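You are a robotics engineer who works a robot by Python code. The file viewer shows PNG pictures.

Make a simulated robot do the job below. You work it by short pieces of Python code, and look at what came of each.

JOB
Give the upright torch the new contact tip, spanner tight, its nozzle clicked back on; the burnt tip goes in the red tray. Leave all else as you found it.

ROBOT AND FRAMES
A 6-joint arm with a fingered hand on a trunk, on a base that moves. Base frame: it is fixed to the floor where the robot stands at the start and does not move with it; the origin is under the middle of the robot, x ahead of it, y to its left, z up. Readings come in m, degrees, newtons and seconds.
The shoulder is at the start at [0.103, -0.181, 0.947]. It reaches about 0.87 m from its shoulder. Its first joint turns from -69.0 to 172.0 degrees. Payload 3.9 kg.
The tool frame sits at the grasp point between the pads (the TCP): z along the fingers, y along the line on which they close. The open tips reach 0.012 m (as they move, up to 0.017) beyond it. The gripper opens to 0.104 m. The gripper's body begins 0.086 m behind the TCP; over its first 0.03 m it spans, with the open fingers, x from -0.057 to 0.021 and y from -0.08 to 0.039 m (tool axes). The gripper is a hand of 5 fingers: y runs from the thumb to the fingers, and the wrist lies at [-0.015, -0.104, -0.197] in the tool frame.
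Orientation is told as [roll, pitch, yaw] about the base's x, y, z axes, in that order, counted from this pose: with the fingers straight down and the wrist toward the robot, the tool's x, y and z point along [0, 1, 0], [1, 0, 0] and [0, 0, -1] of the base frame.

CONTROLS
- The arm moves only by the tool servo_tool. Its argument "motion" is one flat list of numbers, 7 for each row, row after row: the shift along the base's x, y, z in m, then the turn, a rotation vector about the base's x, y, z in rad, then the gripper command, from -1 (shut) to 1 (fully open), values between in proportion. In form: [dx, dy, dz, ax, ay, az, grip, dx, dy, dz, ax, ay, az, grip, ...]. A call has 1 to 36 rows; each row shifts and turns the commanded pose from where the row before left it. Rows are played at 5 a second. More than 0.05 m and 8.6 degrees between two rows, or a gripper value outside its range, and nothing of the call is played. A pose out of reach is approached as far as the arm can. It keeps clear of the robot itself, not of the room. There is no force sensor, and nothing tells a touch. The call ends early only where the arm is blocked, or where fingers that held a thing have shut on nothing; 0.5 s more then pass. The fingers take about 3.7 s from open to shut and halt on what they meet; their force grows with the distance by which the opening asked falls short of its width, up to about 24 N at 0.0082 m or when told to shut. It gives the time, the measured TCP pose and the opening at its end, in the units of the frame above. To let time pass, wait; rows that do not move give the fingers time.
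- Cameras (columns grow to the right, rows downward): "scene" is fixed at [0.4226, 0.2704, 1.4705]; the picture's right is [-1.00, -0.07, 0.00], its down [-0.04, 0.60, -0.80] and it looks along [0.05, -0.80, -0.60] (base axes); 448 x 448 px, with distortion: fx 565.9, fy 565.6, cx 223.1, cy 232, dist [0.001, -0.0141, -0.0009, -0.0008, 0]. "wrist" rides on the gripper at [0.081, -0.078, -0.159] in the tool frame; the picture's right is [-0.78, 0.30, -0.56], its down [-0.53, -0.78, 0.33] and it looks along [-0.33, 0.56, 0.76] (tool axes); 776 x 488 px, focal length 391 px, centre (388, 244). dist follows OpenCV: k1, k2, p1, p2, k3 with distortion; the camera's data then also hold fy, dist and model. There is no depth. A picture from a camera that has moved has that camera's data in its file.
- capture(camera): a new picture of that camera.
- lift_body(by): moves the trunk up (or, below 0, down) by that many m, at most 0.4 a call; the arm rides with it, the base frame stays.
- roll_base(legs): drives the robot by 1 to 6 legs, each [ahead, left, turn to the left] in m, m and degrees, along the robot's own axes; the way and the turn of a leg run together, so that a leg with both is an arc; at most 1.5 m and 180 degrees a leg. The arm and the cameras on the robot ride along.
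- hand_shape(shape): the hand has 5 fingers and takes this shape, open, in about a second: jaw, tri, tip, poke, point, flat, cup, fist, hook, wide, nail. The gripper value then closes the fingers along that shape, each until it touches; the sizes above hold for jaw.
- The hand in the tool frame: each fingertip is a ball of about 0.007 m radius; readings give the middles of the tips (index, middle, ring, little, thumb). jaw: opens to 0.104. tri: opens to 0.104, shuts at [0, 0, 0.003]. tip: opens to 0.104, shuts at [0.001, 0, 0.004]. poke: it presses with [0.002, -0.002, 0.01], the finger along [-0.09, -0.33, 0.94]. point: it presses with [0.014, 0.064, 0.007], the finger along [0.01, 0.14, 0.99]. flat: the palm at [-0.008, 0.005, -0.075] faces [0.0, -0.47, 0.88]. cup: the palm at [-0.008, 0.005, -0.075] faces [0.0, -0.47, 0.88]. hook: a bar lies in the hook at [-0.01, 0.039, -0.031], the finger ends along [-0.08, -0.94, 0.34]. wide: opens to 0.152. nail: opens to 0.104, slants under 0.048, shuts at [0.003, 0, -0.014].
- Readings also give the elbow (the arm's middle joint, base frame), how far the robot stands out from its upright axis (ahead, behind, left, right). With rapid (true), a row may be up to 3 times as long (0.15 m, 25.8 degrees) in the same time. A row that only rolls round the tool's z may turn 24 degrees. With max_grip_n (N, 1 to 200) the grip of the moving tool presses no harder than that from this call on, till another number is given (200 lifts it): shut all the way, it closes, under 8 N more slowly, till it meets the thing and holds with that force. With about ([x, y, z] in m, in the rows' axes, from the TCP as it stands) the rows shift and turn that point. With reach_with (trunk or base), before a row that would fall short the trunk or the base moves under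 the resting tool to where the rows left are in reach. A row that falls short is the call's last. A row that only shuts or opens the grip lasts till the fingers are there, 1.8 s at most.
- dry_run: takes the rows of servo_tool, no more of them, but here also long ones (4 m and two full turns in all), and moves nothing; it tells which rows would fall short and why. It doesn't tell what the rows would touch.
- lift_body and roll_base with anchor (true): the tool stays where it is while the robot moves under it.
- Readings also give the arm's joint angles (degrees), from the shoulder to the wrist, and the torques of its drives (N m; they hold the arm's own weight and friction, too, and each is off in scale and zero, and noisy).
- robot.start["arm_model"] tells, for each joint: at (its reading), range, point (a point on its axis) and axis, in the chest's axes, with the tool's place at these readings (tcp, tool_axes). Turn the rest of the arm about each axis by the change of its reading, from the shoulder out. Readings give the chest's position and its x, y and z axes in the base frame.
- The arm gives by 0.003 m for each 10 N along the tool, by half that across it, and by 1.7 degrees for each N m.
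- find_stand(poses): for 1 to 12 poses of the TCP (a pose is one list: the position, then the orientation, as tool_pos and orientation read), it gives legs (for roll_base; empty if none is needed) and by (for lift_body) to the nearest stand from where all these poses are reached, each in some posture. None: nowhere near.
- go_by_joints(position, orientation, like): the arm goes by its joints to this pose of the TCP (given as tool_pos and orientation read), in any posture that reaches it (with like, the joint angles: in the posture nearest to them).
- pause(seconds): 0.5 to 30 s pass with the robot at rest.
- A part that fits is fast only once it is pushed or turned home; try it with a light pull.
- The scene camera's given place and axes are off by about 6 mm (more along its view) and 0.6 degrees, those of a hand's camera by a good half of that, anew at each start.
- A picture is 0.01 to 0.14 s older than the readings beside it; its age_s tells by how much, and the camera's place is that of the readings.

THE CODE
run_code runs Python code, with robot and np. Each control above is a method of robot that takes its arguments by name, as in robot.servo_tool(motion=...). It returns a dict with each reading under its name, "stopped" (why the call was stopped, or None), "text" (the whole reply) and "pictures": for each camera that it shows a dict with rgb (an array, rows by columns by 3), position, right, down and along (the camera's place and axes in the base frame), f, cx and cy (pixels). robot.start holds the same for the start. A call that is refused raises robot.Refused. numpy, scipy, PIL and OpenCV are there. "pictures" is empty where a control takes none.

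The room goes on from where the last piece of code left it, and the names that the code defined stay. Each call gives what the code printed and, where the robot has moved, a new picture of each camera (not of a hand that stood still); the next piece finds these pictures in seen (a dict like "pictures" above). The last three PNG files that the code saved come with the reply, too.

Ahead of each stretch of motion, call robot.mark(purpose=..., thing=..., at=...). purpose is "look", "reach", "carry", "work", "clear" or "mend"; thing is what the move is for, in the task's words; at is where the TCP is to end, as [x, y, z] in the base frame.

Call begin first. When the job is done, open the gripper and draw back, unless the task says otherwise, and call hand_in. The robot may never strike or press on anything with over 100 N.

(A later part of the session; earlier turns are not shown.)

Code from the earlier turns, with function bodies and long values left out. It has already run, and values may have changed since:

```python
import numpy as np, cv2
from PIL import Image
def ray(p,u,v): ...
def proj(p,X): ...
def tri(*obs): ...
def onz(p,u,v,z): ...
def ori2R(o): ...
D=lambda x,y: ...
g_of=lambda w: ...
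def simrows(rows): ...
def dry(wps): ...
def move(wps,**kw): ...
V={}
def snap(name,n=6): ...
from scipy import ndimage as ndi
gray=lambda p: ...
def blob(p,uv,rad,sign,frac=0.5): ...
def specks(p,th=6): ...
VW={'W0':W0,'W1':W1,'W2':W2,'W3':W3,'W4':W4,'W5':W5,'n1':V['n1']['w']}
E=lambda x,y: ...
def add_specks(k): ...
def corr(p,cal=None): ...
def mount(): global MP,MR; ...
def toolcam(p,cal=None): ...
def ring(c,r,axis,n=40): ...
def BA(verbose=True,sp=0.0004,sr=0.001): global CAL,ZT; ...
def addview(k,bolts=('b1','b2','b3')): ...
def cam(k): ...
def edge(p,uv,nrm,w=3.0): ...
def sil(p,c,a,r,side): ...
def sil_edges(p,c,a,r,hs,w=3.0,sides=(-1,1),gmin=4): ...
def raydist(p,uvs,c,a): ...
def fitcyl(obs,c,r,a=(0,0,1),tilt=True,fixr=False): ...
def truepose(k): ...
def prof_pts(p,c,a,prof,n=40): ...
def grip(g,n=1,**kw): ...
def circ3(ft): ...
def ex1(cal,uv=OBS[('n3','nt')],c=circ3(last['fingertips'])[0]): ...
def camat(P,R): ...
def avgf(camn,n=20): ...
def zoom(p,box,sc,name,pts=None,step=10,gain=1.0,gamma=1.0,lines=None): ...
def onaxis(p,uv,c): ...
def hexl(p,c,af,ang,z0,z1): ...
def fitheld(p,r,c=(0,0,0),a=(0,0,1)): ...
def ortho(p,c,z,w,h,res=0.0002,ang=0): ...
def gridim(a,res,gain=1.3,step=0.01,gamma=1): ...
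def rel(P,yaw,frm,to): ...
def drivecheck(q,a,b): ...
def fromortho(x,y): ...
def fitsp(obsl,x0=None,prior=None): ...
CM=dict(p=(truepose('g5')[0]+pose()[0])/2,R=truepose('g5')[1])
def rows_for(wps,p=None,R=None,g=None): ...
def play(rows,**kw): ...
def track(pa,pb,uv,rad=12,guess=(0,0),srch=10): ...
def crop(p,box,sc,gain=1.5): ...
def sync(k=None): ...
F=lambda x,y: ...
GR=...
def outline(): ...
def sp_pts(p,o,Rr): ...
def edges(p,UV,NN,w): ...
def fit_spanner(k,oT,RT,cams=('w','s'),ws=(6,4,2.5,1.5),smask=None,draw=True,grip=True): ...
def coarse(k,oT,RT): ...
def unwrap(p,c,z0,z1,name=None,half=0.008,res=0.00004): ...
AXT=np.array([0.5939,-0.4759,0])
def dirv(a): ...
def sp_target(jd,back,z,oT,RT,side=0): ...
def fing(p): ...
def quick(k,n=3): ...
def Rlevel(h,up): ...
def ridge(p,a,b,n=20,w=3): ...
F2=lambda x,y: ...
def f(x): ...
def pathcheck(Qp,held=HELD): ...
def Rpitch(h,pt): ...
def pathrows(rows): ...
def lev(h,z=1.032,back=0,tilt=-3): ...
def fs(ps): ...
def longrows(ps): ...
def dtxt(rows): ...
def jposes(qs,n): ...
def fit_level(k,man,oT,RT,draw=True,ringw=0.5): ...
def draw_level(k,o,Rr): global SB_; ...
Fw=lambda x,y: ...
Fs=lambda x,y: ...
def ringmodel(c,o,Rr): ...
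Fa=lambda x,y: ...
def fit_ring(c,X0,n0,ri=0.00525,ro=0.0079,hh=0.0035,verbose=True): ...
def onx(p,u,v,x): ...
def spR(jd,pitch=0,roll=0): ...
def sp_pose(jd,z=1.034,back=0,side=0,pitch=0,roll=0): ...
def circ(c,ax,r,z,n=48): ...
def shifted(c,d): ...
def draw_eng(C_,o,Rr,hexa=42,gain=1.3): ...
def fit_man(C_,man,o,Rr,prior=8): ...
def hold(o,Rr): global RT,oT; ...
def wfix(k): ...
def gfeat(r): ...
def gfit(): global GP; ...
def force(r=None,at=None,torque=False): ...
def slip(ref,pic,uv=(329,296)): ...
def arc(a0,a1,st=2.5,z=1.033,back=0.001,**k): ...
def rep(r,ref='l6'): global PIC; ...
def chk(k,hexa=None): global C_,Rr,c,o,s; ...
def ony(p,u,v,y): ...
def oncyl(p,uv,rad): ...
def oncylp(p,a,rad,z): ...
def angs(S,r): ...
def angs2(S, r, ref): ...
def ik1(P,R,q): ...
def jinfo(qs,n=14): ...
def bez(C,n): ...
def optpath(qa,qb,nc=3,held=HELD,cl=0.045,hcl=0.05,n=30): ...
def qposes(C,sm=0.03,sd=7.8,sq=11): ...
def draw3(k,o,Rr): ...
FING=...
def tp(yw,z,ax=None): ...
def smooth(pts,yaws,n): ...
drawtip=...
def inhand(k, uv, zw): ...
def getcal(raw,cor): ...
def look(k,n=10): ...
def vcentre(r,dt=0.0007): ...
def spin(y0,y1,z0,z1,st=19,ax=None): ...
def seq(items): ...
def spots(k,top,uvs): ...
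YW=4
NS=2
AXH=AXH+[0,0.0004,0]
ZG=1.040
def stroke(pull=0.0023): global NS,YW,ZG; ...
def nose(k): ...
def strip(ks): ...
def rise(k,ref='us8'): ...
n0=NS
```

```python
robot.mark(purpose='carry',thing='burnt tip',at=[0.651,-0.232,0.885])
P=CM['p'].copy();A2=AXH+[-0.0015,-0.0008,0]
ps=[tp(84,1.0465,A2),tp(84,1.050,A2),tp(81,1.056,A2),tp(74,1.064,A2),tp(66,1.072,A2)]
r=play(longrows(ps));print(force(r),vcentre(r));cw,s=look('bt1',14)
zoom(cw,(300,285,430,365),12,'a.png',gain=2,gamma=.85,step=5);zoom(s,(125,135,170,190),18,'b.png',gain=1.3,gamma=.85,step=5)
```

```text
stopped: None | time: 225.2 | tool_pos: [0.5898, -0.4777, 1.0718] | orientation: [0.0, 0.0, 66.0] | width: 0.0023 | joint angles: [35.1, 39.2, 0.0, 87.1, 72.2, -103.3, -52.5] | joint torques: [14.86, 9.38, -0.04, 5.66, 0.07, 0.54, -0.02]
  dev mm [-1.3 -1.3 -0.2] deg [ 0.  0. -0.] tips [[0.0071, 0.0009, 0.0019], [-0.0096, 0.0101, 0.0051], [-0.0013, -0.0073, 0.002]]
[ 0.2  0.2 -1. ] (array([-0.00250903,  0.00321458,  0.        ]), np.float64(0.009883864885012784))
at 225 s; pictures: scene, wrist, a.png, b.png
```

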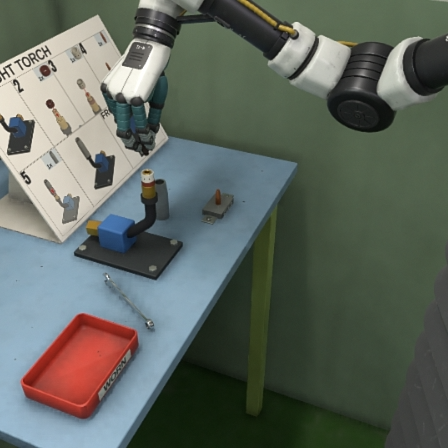

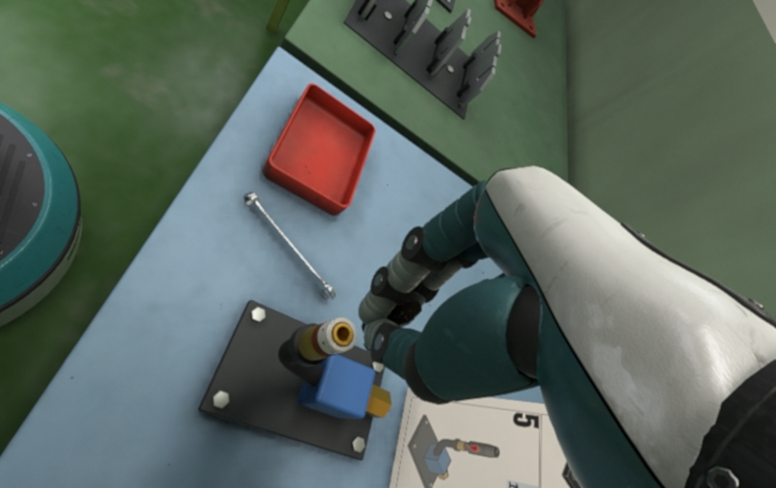

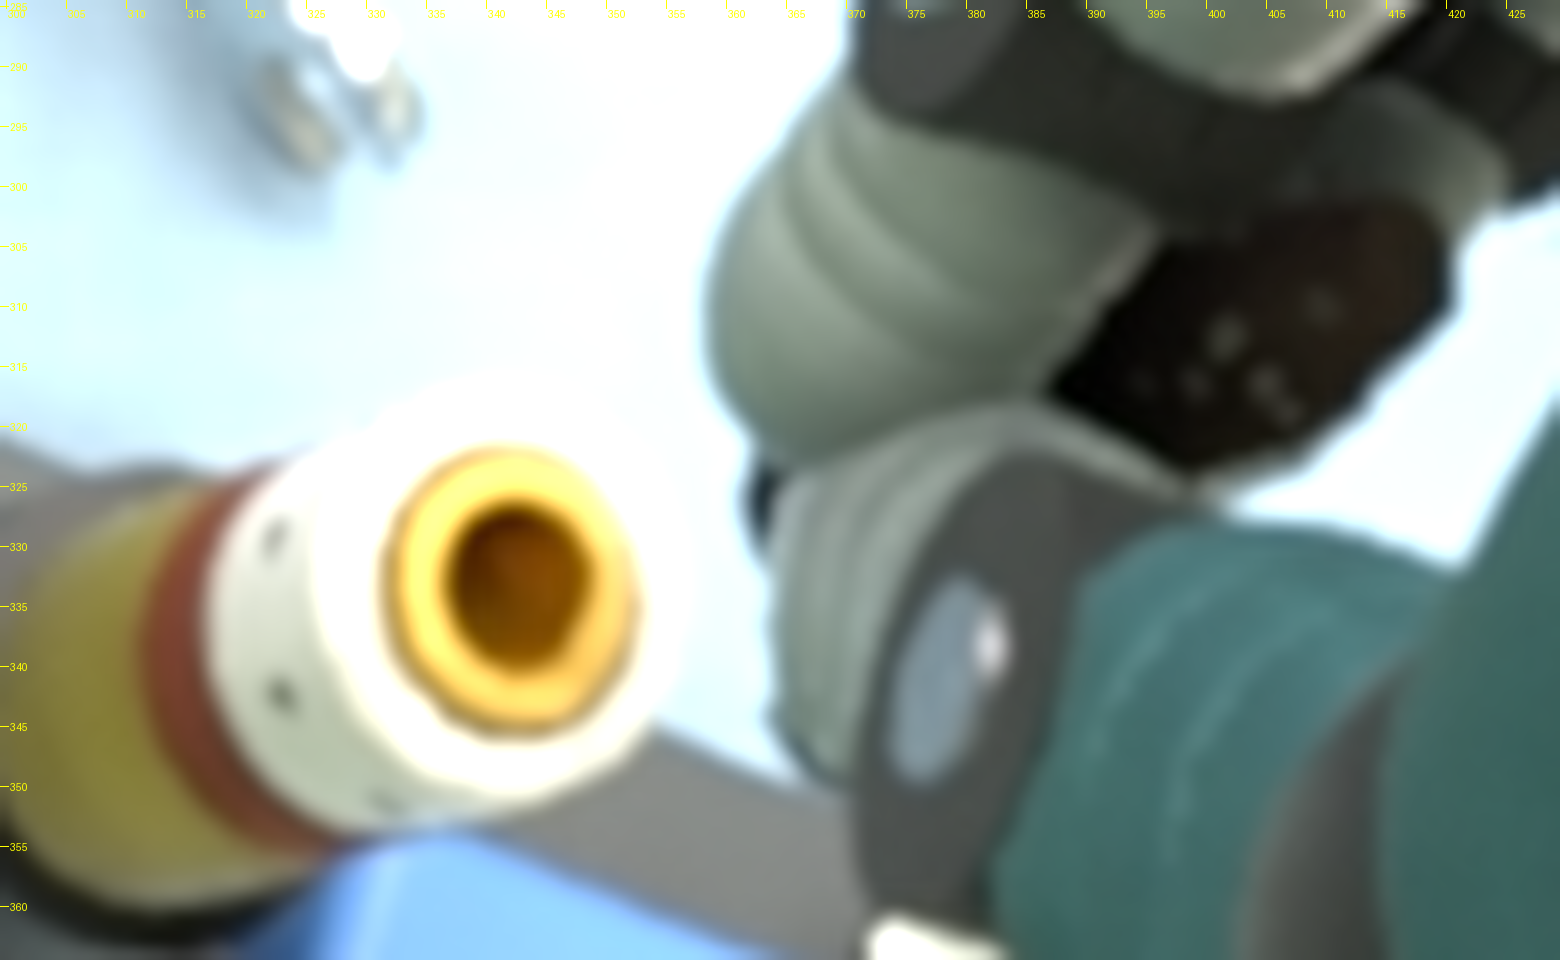

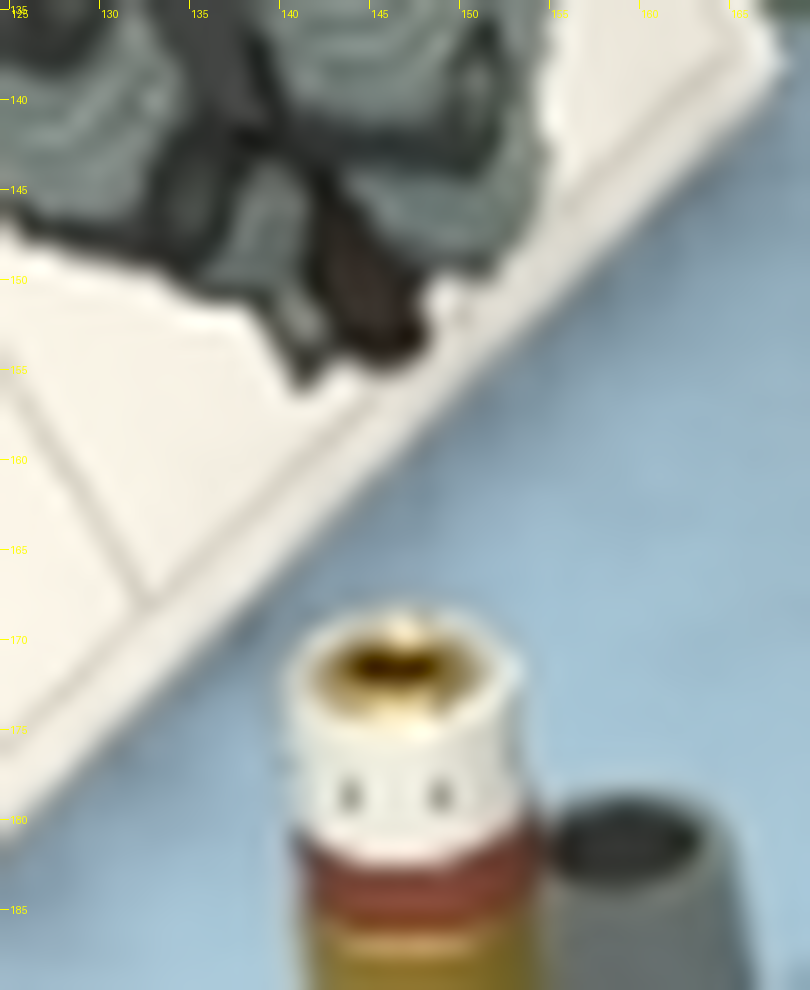

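```python
print('bore',tri((cw,342.6,333.4),(s,146.5,171.6)),AXT-inhand('bt1',(342.6,333.4),1.0245),CM['p'],'stub',tri((cw,366.5,326.5),(s,146.3,153.7)))
TR=np.array([0.645,-0.250,0])
ps=smooth([CM['p'],[0.60,-0.42,1.09],TR+[0,-0.02,1.03],TR+[0,0,0.90]],[[0,0,66],[0,-4,58],[0,-3,50],[0,0,50]],8)+[(TR+[0,0,z],ori2R([0,0,50])) for z in(0.887,0.879)]
rows=longrows(ps);Qp=pathrows(rows);print(len(rows),pathcheck(Qp,np.vstack([FING,[0,0,0.02]])),Qp.min(0).round(),Qp.max(0).round());t=dtxt(rows);print(t)
if t.startswith('every'):
    r=play(rows,max_grip_n=8);print(force(r),vcentre(r));cw,s=look('bt2',8)
    zoom(cw,(300,265,450,385),9,'a.png',gain=1.6,gamma=.85,step=5);u,v=proj(s,CM['p']).astype(int);zoom(s,(u-30,v-30,u+30,v+30),14,'b.png',gain=1.3,gamma=.85,step=5)
```

```text
bore (array([ 0.5944, -0.4747,  1.0243]), [np.float64(0.0003), np.float64(0.0003)]) [ 0.58938995 -0.47813976  0.04739373] [ 0.59109837 -0.47638952  1.072     ] stub (array([ 0.5925, -0.476 ,  1.0546]), [np.float64(0.0002), np.float64(0.0002)])
13 {'torch': 0.05, 'card': 0.238, 'block': 0.153, 'newtip': 0.287, 'noz': 0.221, 'wall': 0.256, 'table': 0.161, 'held': {'torch': 0.015, 'card': 0.251, 'block': 0.149, 'newtip': 0.263, 'noz': 0.189}, 'minz': 0.862} [  28.   -0.    0.   74.   27. -101.  -48.] [ 34.  37.   0.  97.  71. -77. -38.]
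every row is in reach
stopped: None | time: 228.2 | tool_pos: [0.6448, -0.2498, 0.8779] | orientation: [0.0, -0.1, 50.1] | width: 0.003 | joint angles: [28.3, 0.0, 0.0, 73.5, 27.5, -76.7, -48.7] | joint torques: [15.66, -0.32, -0.06, 7.91, -0.24, 0.53, -0.03]
  dev mm [-0.2  0.2 -1.1] deg [ 0.1 -0.1  0.1] tips [[0.0071, 0.0009, 0.0019], [-0.0079, 0.011, 0.0047], [-0.0004, -0.0092, 0.0013]]
[-0.1 -0.2  0.3] (array([-0.00334719,  0.00157298,  0.        ]), np.float64(0.010468844893898238))
at 228 s; pictures: scene, wrist, a.png, b.png
```

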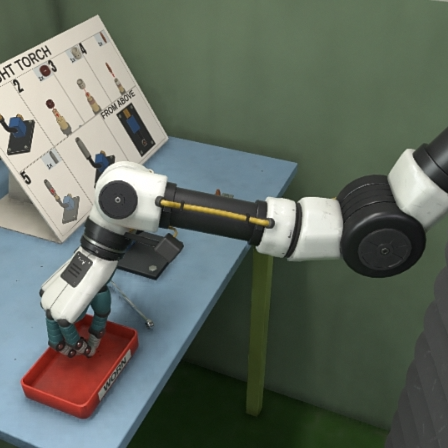

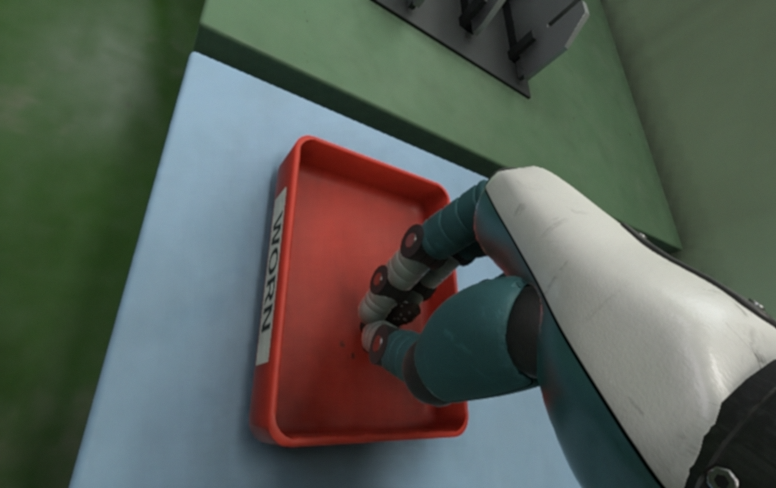

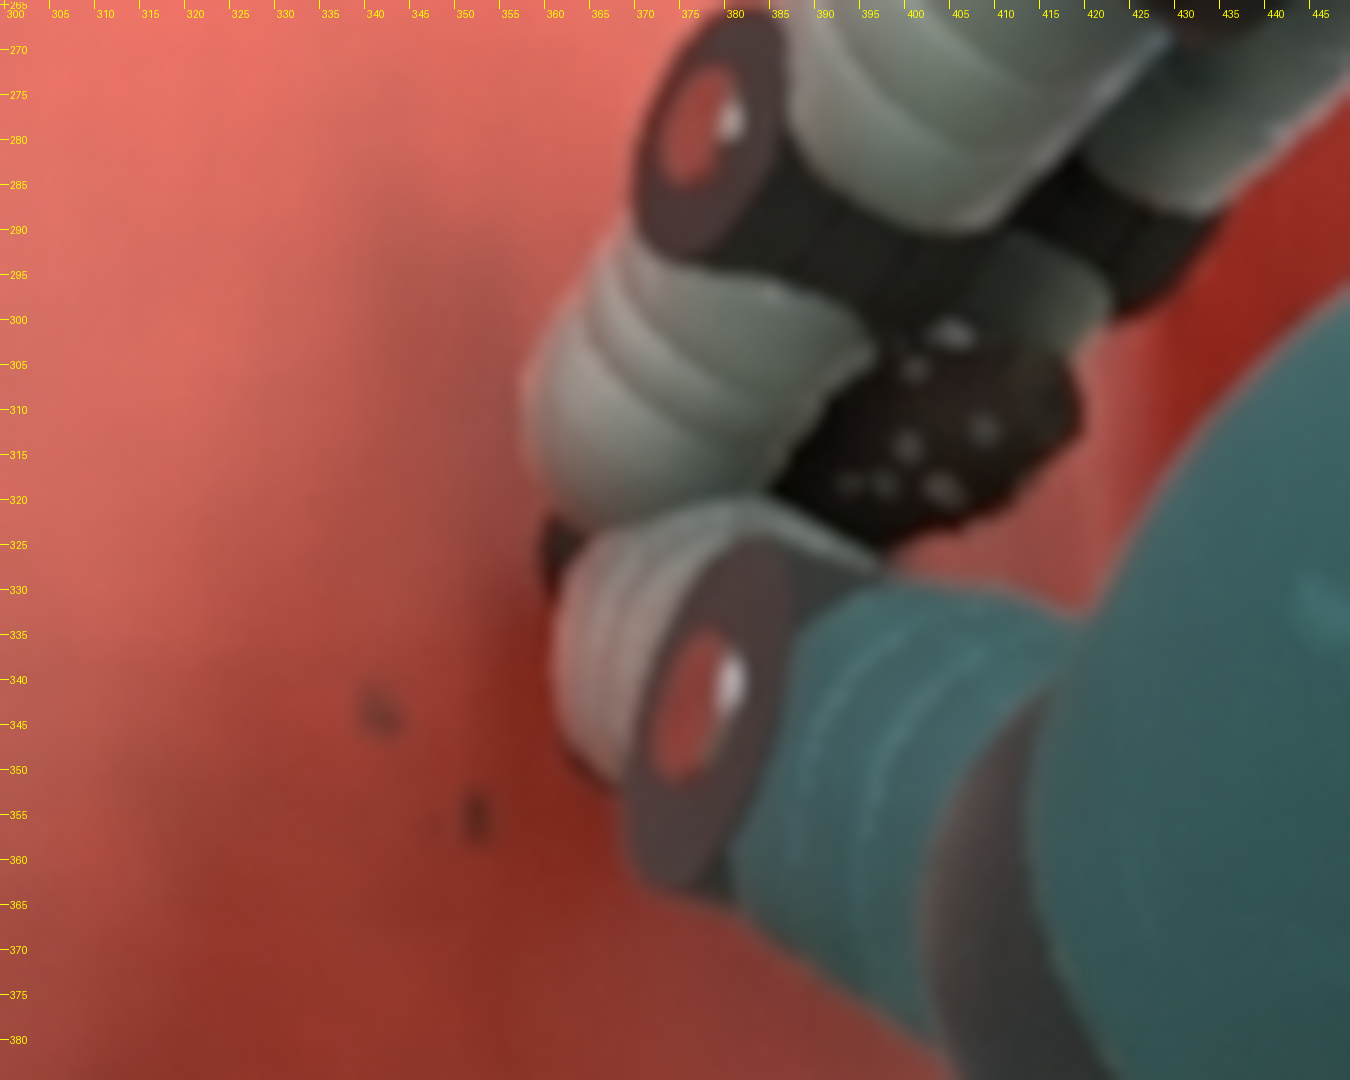

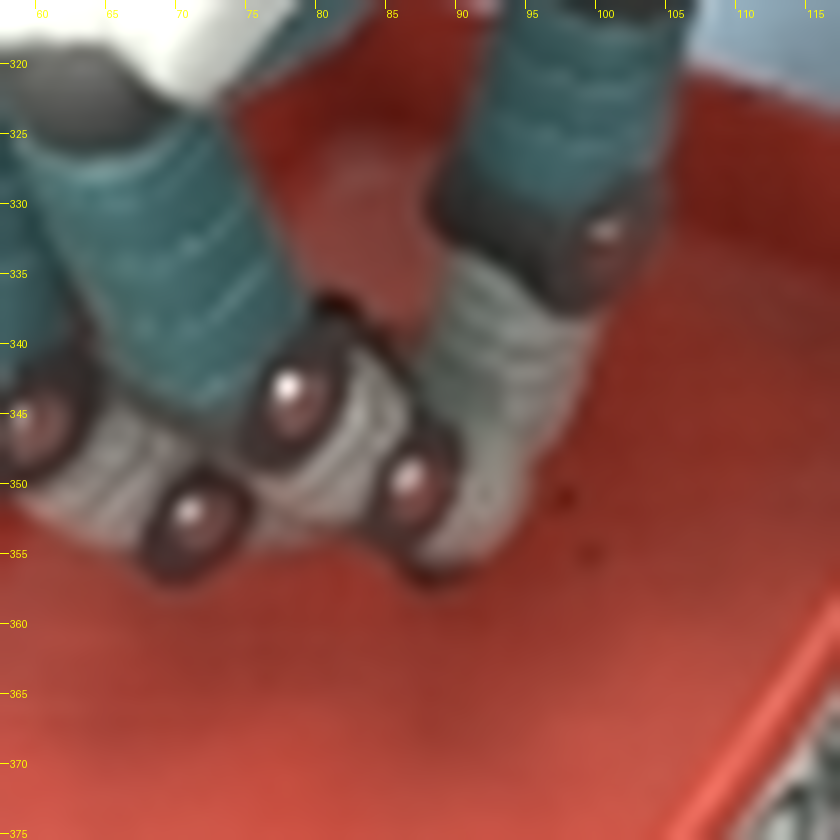

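```python
print(tri((cw,341.7,343.7),(s,99.5,355)),tri((cw,352.4,355.3),(s,97.8,351)))
R50=ori2R([0,0,50])
play(seq([[(TR+[0,0,0.8755],R50)]]))
robot.mark(purpose='clear',thing='burnt tip',at=[0.642,-0.26,0.93])
play(seq([('g',g_of(0.024)),[(TR+[0,0,0.888],R50),(TR+[0,-0.002,0.908],R50),(TR+[-0.003,-0.01,0.93],R50)]]));cw,s=look('bt3',8)
zoom(V['un4']['s'],(196,182,240,228),18,'b.png',gain=1.3,gamma=.85,step=5)
NT=np.array([0.495,-0.635,0.885]);ims=[]
for k in VW:
    if k=='S':continue
    c_=corr(VW[k]);uv=proj(c_,NT)
    if 10<uv[0]<766 and 10<uv[1]<480 and (NT-c_['position'])@c_['along']>0:print(k,uv.round(),np.linalg.norm(NT-c_['position']).round(2),end=' | ')
```

```text
(array([ 0.6344, -0.2553,  0.8556]), [np.float64(0.0), np.float64(0.0)]) (array([ 0.6386, -0.2622,  0.8557]), [np.float64(0.0), np.float64(0.0)])
stopped: None | time: 228.9 | tool_pos: [0.6445, -0.2505, 0.876] | orientation: [0.0, -0.1, 50.1] | width: 0.0021 | joint angles: [28.3, 0.0, 0.0, 73.2, 27.6, -76.4, -48.9] | joint torques: [15.81, -0.11, 0.04, 7.0, -0.21, 0.55, -0.03]
  dev mm [-0.5 -0.5  0.5] deg [ 0.1 -0.1  0.1] tips [[0.0071, 0.0009, 0.0019], [-0.0094, 0.0099, 0.0046], [-0.0003, -0.0097, 0.0032]]
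stopped: None | time: 231.0 | tool_pos: [0.6391, -0.2618, 0.93] | orientation: [0.1, -0.2, 50.0] | width: 0.0252 | joint angles: [28.3, 1.5, 0.0, 83.0, 28.3, -85.2, -44.5] | joint torques: [16.42, -0.07, -0.27, 7.2, -0.23, 0.52, -0.06]
  dev mm [-2.9 -1.8  0. ] deg [ 0.2 -0.1  0. ] tips [[0.0099, 0.019, 0.0032], [-0.0088, 0.0181, 0.0039], [-0.0005, -0.0191, 0.0026]]
W0 [521. 286.] 0.58 | W1 [337. 366.] 0.94 | t1 [256. 357.] 0.39 | u0 [410. 295.] 0.46 | un1 [416. 263.] 0.44 |
at 231 s; pictures: scene, wrist, b.png
```

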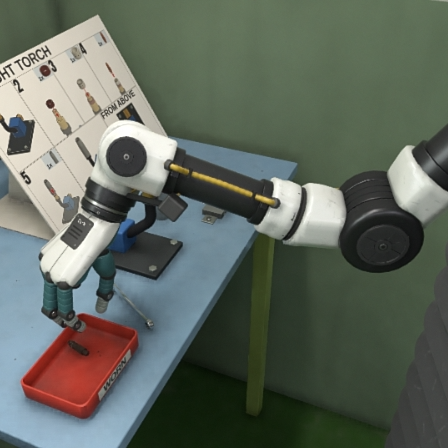

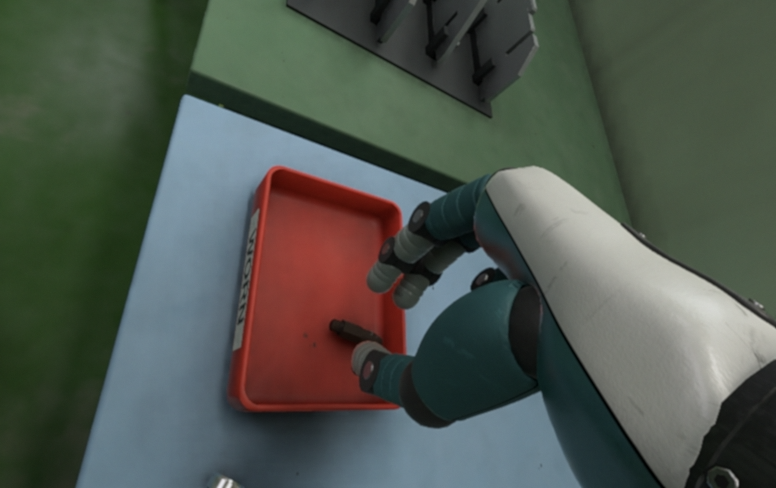

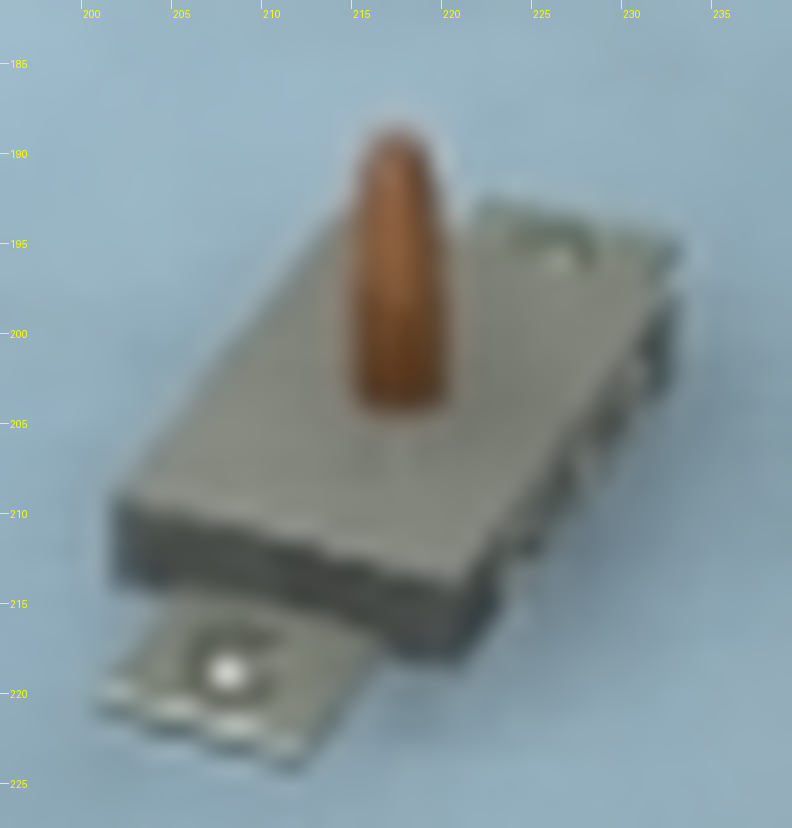

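```python
zoom(cw,(322,308,392,358),16,'a.png',gain=2,gamma=.85,step=5)
zoom(VW['t1'],(216,325,286,395),13,'b.png',gain=1.5,gamma=.85,step=5)
zoom(s,(62,334,96,362),24,'c.png',gain=1.6,gamma=.85,step=5)
```

```text
at 231 s; pictures: a.png, b.png, c.png
```

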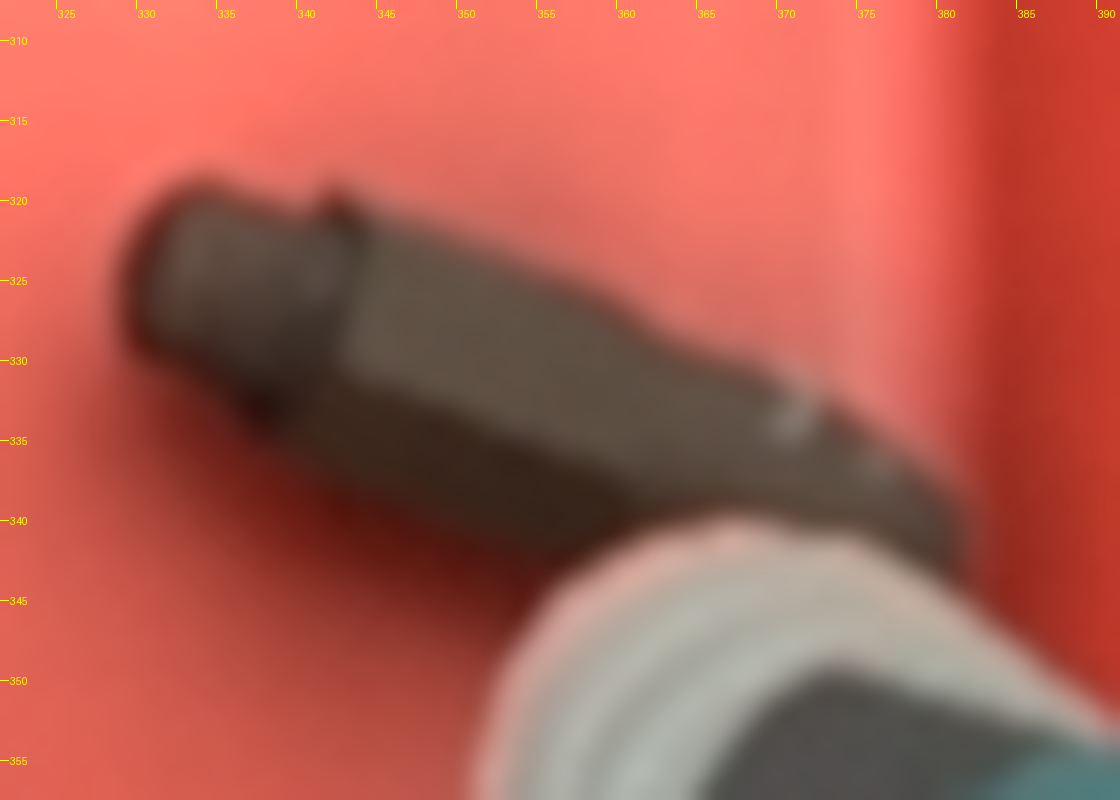

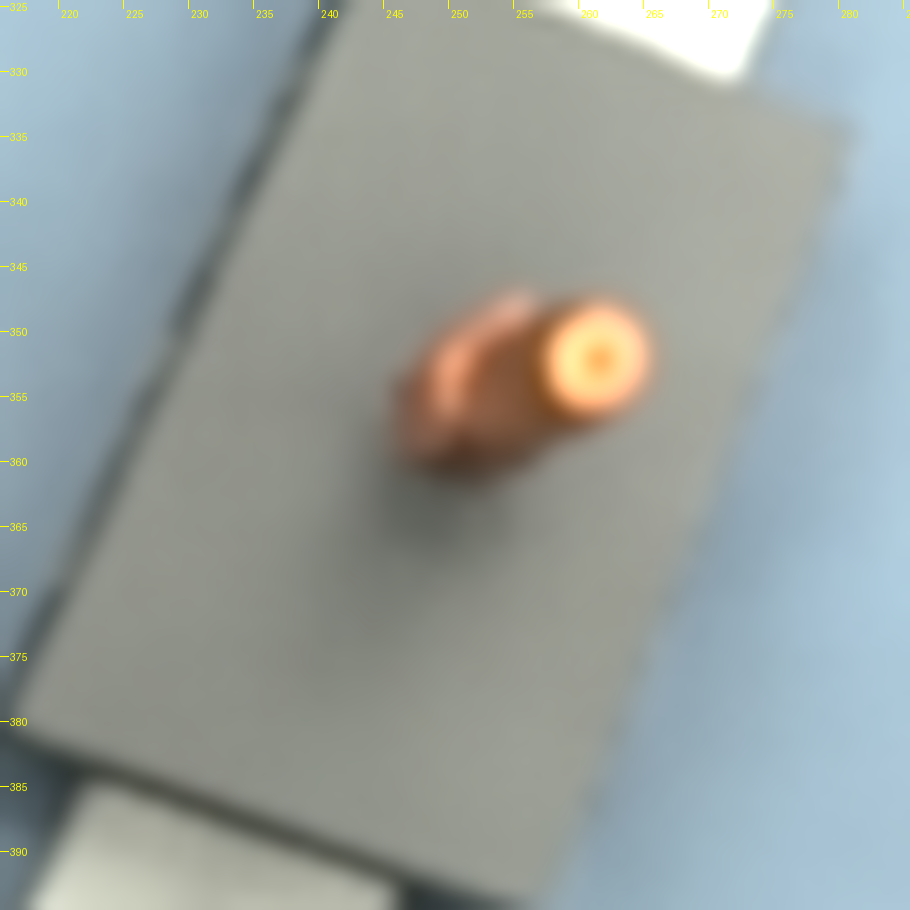

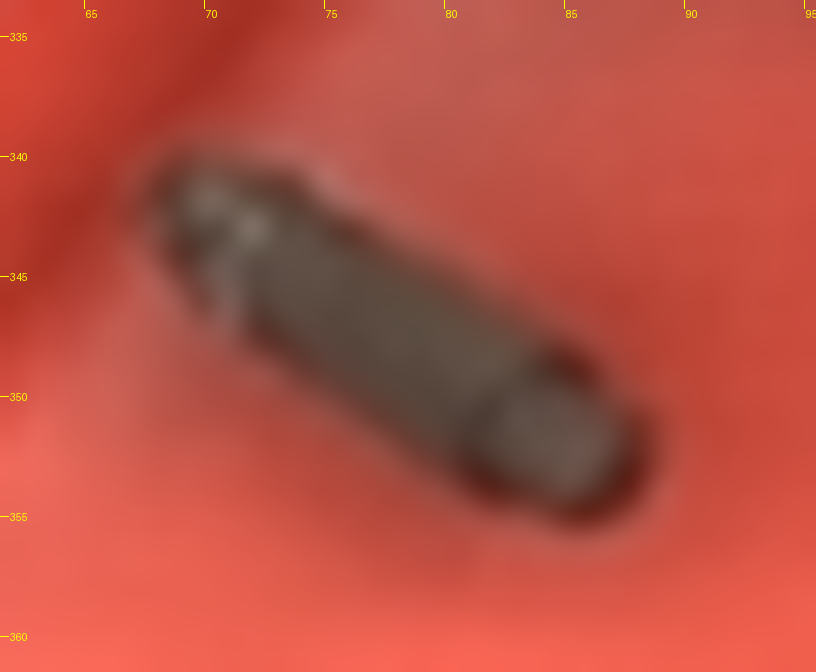

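```python
print([onz(cw,*uv,0.8607) for uv in((333.8,318.6),(329.5,330),(331.7,324.3),(340,327.5))],onz(s,69.2,341.7,0.8607),onz(s,86.5,352.9,0.8607))
NT,e=tri((corr(VW['t1']),261.5,352.2),(corr(V['un4']['s']),217.4,189.4));print(NT,e,tri((corr(VW['t1']),250.5,356.8),(corr(V['un4']['s']),217.7,202.8)))
sync('bt3');print(CM['p'])
GV=np.array([-0.0005,0.0012,0])
FING=np.vstack([FING[:6],[[-0.045,0.02,-0.045],[-0.04,-0.008,-0.06]]])
ps=smooth([CM['p'],[0.50,-0.33,0.98],[0.44,-0.50,0.98],tp(45,NT[2]+0.028,NT)[0]],[[0,0,50],[0,0,45],[0,0,45],[0,0,45]],8)
rows=longrows(ps);rows[:,6]=np.linspace(GR,g_of(0.02),len(rows));Qp=pathrows(rows);pc=pathcheck(Qp,FING);print(len(rows),pc,Qp.min(0).round(),Qp.max(0).round());t=dtxt(rows);print(t)
if t.startswith('every') and pc['torch']>0.02 and pc['held']['torch']>0.035:
    robot.mark(purpose='reach',thing='new contact tip',at=tp(45,NT[2]-0.009,NT)[0].round(3).tolist())
    r=play(rows);cw,s=look('nt1',12)
    u,v=proj(cw,NT).astype(int);zoom(cw,(u-60,v-50,u+70,v+40),11,'a.png',proj(cw,NT),gain=1.4,gamma=.85,step=5);zoom(s,(192,160,244,222),15,'b.png',gain=1.3,gamma=.85,step=5)
```

```text
[array([ 0.6536, -0.249 ,  0.8607]), array([ 0.6487, -0.2554,  0.8607]), array([ 0.6512, -0.2522,  0.8607]), array([ 0.6564, -0.2555,  0.8607])] [ 0.6816 -0.2719  0.8607] [ 0.6517 -0.2534  0.8607]
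[ 0.4975 -0.632   0.8952] [np.float64(0.0005), np.float64(0.0005)] (array([ 0.4969, -0.6327,  0.8644]), [np.float64(0.0006), np.float64(0.0006)])
[ 0.63933332 -0.26159223  0.9304891 ]
15 {'torch': 0.033, 'card': 0.189, 'block': 0.108, 'newtip': 0.06, 'noz': 0.053, 'wall': 0.092, 'table': 0.203, 'held': {'torch': 0.052, 'card': 0.198, 'block': 0.111, 'newtip': 0.031, 'noz': 0.071}, 'minz': 0.92} [-14.   4.   0.  74.  30. -91. -63.] [ 24.  70.   0. 116.  95. -50. -25.]
every row is in reach
stopped: None | time: 234.5 | tool_pos: [0.4962, -0.6295, 0.9236] | orientation: [-0.3, -0.2, 45.1] | width: 0.0213 | joint angles: [4.8, 59.3, 0.0, 76.7, 90.8, -67.6, -61.9] | joint torques: [8.4, 16.71, -0.11, 3.98, -0.22, 0.45, 0.0]
  dev mm [-0.1  3.   0.4] deg [-0.1 -0.4  0.1] tips [[0.0089, 0.0168, 0.0036], [-0.0086, 0.0168, 0.0039], [0.0005, -0.0182, 0.0034]]
at 234 s; pictures: scene, wrist, a.png, b.png
```

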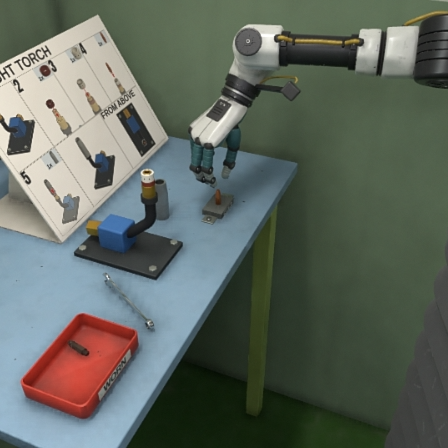

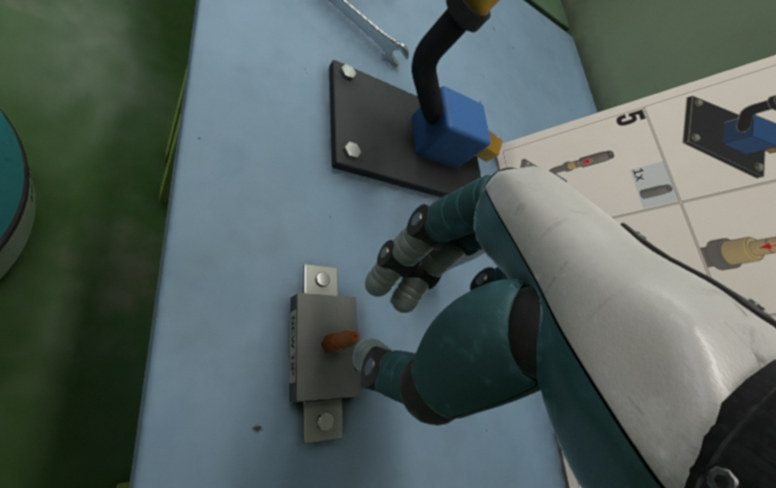

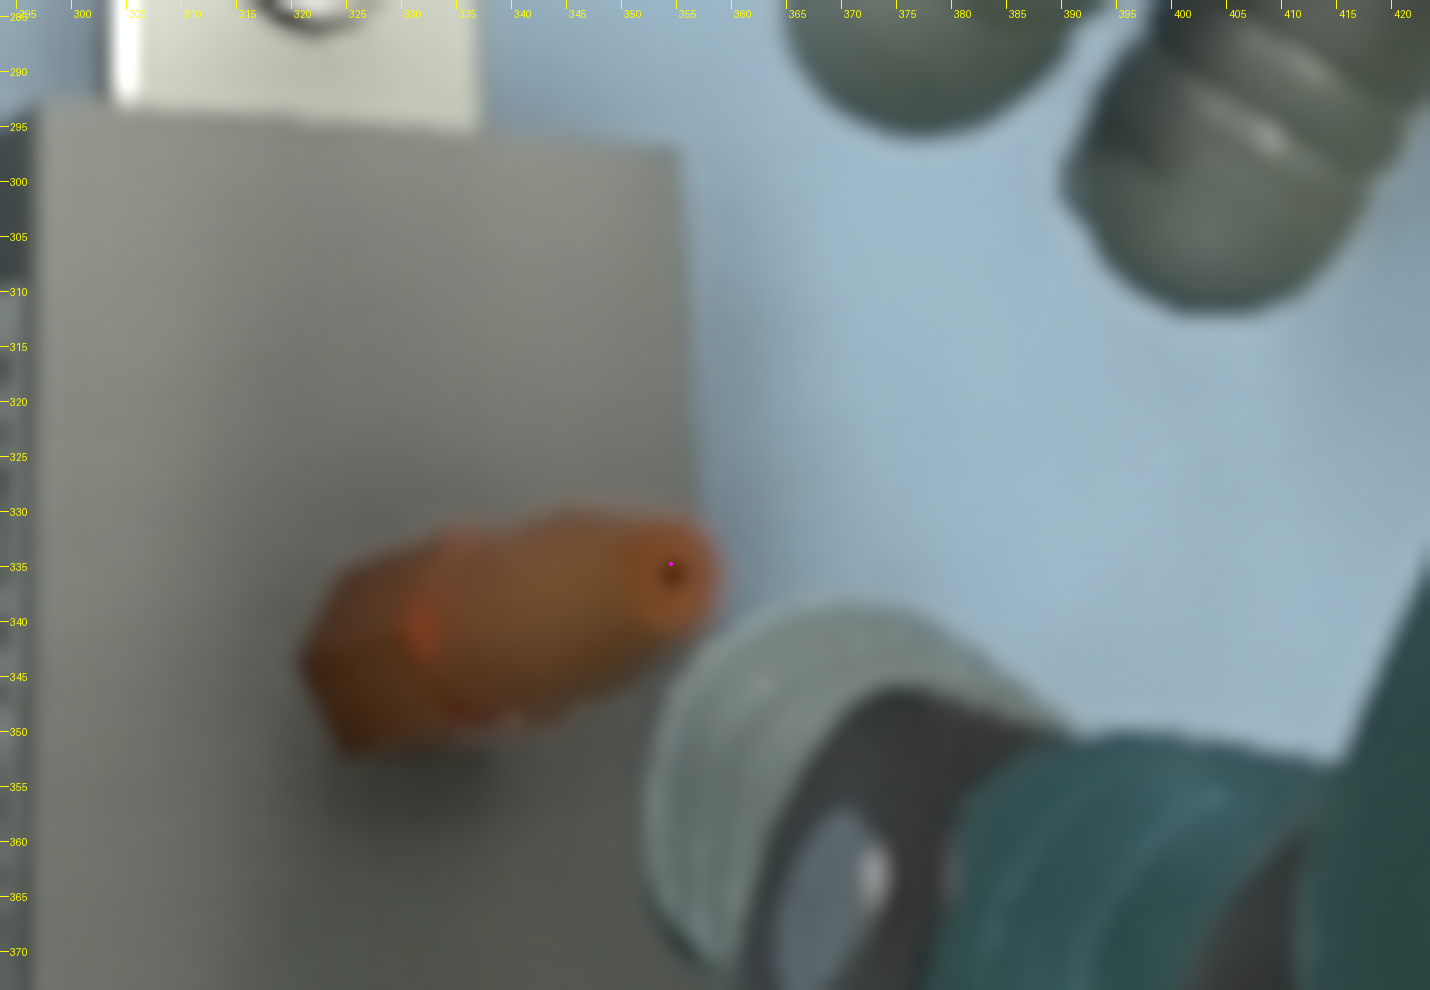

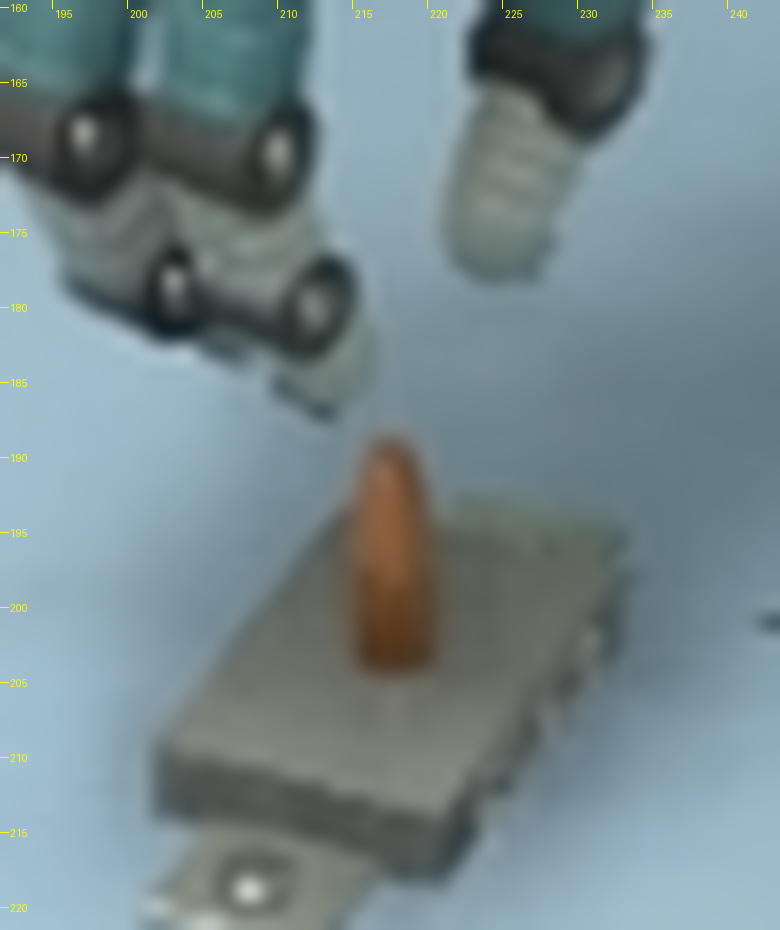

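```python
d=inhand('nt1',(354.6,335.5),NT[2]);print(d,CM['R'].T@d,tri((cw,354.6,335.5),(s,217.4,189.4)),truepose('nt1')[0])
NTH=CM['p']+d;print(NTH)
w=[(*tp(45,NT[2]+0.008,NTH),g_of(0.018),0.01,8),(*tp(45,NT[2]-0.0098,NTH),g_of(0.014),0.006,8)]
r=move(w);cw,s=look('nt2',10)
zoom(cw,(320,270,440,365),11,'a.png',proj(toolcam(VW['nt2']),[GV+[0,0,-0.0098],GV+[0,0,0.021]]),gain=1.4,gamma=.85,step=5);zoom(s,(192,165,244,222),15,'b.png',gain=1.3,gamma=.85,step=5)
```

```text
[ 0.00101154 -0.00248094 -0.02853016] [-0.00246955 -0.00103902  0.02853016] (array([ 0.4978, -0.6325,  0.895 ]), [np.float64(0.0002), np.float64(0.0002)]) [ 0.49583252 -0.62985313  0.92439047]
[ 0.49730946 -0.63497591  0.89466984]
stopped: None | time: 236.1 | tool_pos: [0.4981, -0.634, 0.8848] | orientation: [-0.4, -0.1, 45.0] | width: 0.0163 | joint angles: [9.2, 53.3, 0.0, 68.5, 86.3, -69.0, -68.1] | joint torques: [9.48, 14.94, -0.11, 3.76, -0.2, 0.33, -0.08]
  dev mm [ 2.   1.5 -0.6] deg [-0.2 -0.4 -0. ] tips [[0.0093, 0.0149, 0.004], [-0.008, 0.014, 0.0036], [0.0003, -0.0146, 0.0033]]
at 236 s; pictures: scene, wrist, a.png, b.png
```

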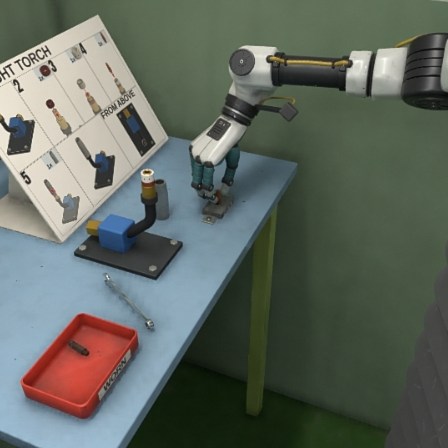

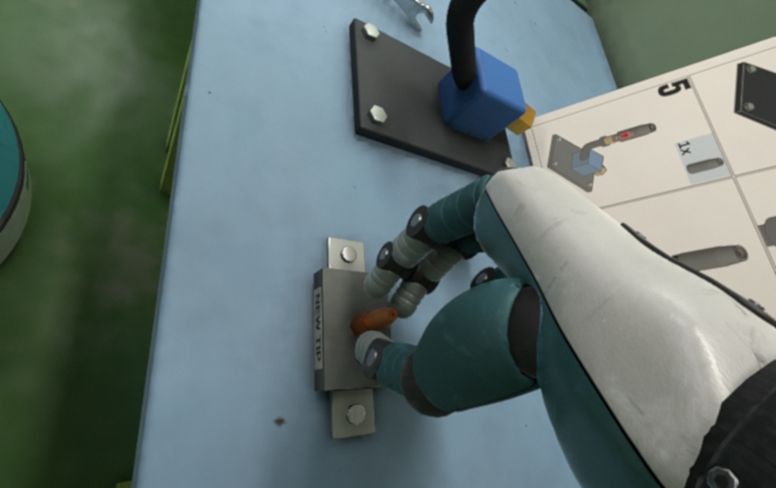

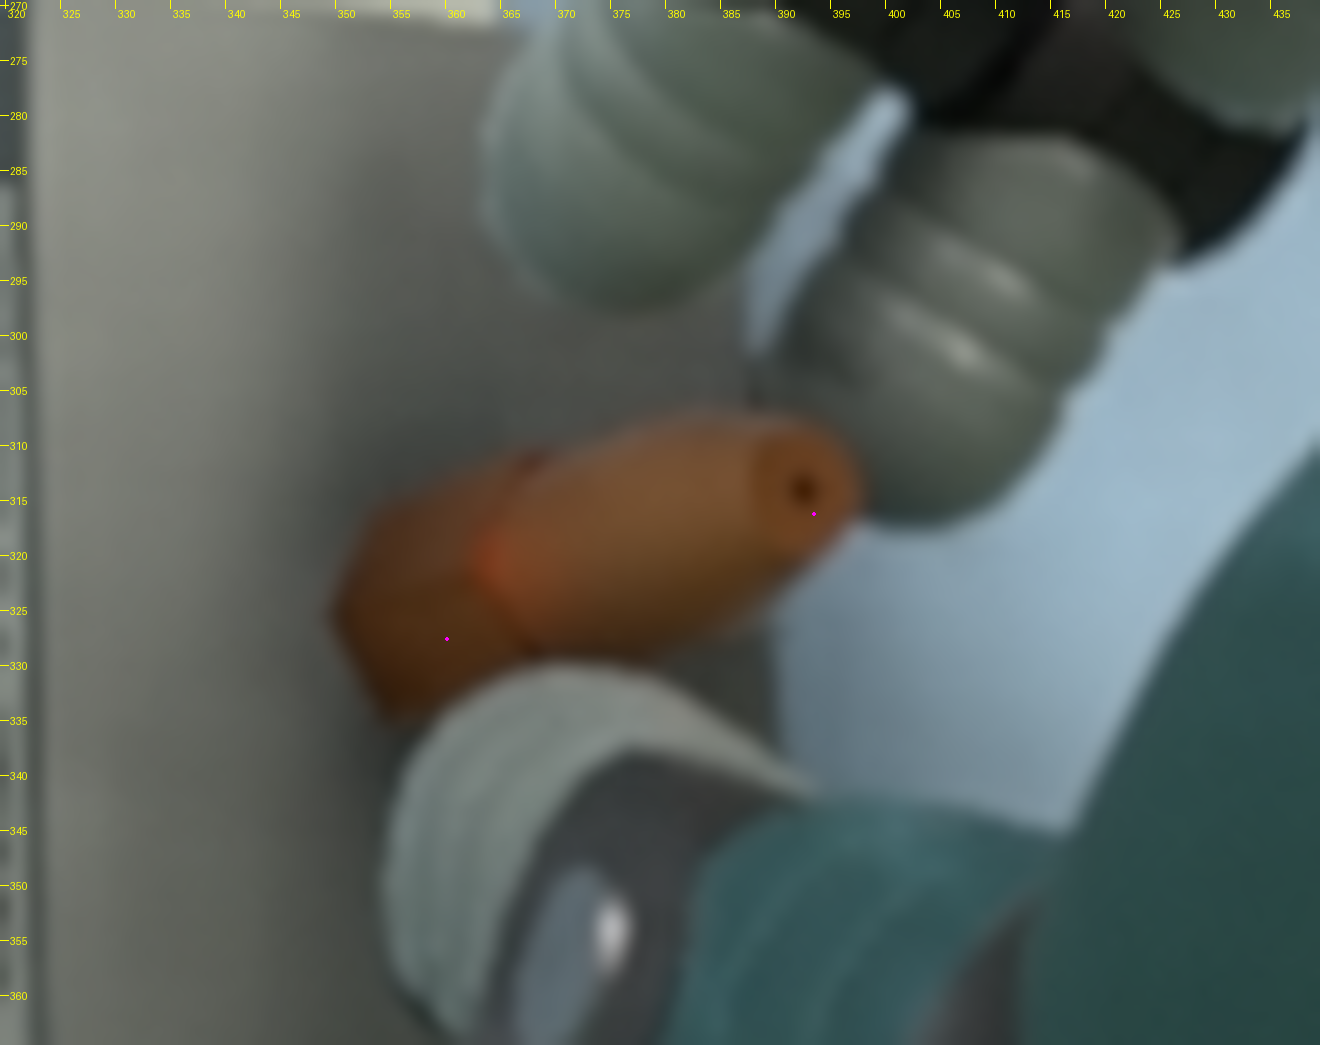

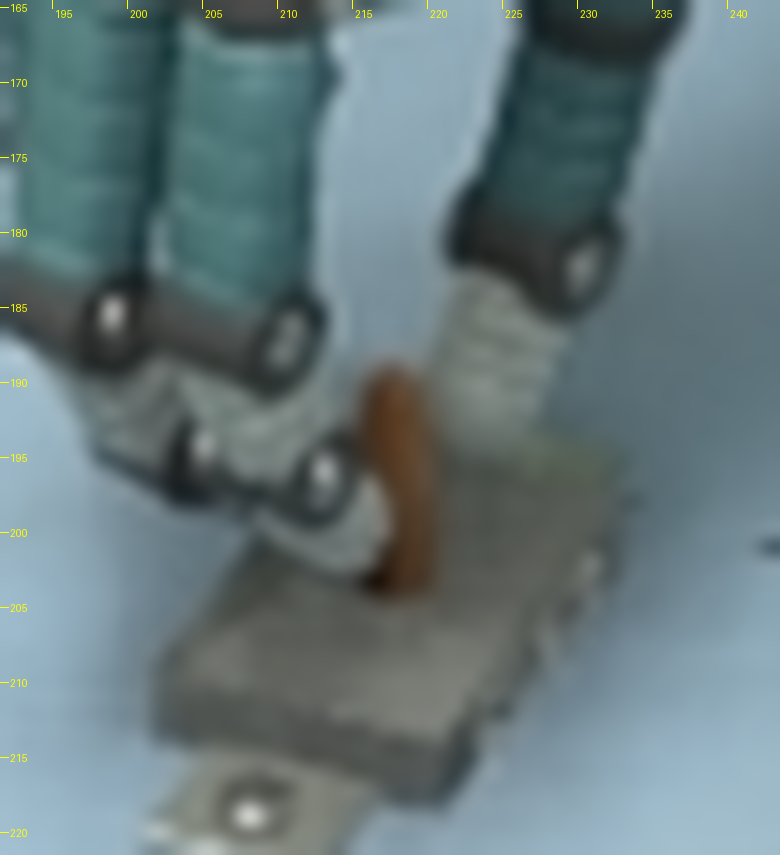

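```python
r=grip(-1,1,max_grip_n=6);print(force(r),vcentre(r));cw,s=look('nt3',10)
def shownt(k,c0=None):
    zoom(VW[k],(320,275,430,365),11,'a.png',gain=1.5,gamma=.85,step=5);u,v=proj(s,np.array(V[k]['r']['tool_pos'])-[0,0,.015]).astype(int);zoom(V[k]['s'],(u-22,v-26,u+22,v+26),18,'b.png',gain=1.3,gamma=.85,step=5)
shownt('nt3')
```

```text
stopped: None | time: 237.4 | tool_pos: [0.4966, -0.634, 0.8842] | orientation: [-0.4, -0.1, 45.0] | width: 0.0008 | joint angles: [9.2, 53.3, 0.0, 68.3, 86.2, -69.0, -68.2] | joint torques: [8.7, 15.72, -0.05, 4.06, -0.15, 0.17, -0.02]
  dev mm [ 0.5  1.5 -1.2] deg [-0.2 -0.4 -0. ] tips [[0.0087, 0.008, 0.0038], [-0.0075, 0.0052, 0.0039], [0.0005, -0.0089, 0.0031]]
[[0.0087, 0.008, 0.0038], [-0.0075, 0.0052, 0.0039], [-0.0254, -0.0063, -0.0596], [-0.0362, -0.0077, -0.0658], [0.0005, -0.0089, 0.0031]]
[ 0.9  0.3 -0.8] (array([0.00148517, 0.00147866, 0.        ]), np.float64(0.009725310744230567))
at 237 s; pictures: scene, wrist, a.png, b.png
```

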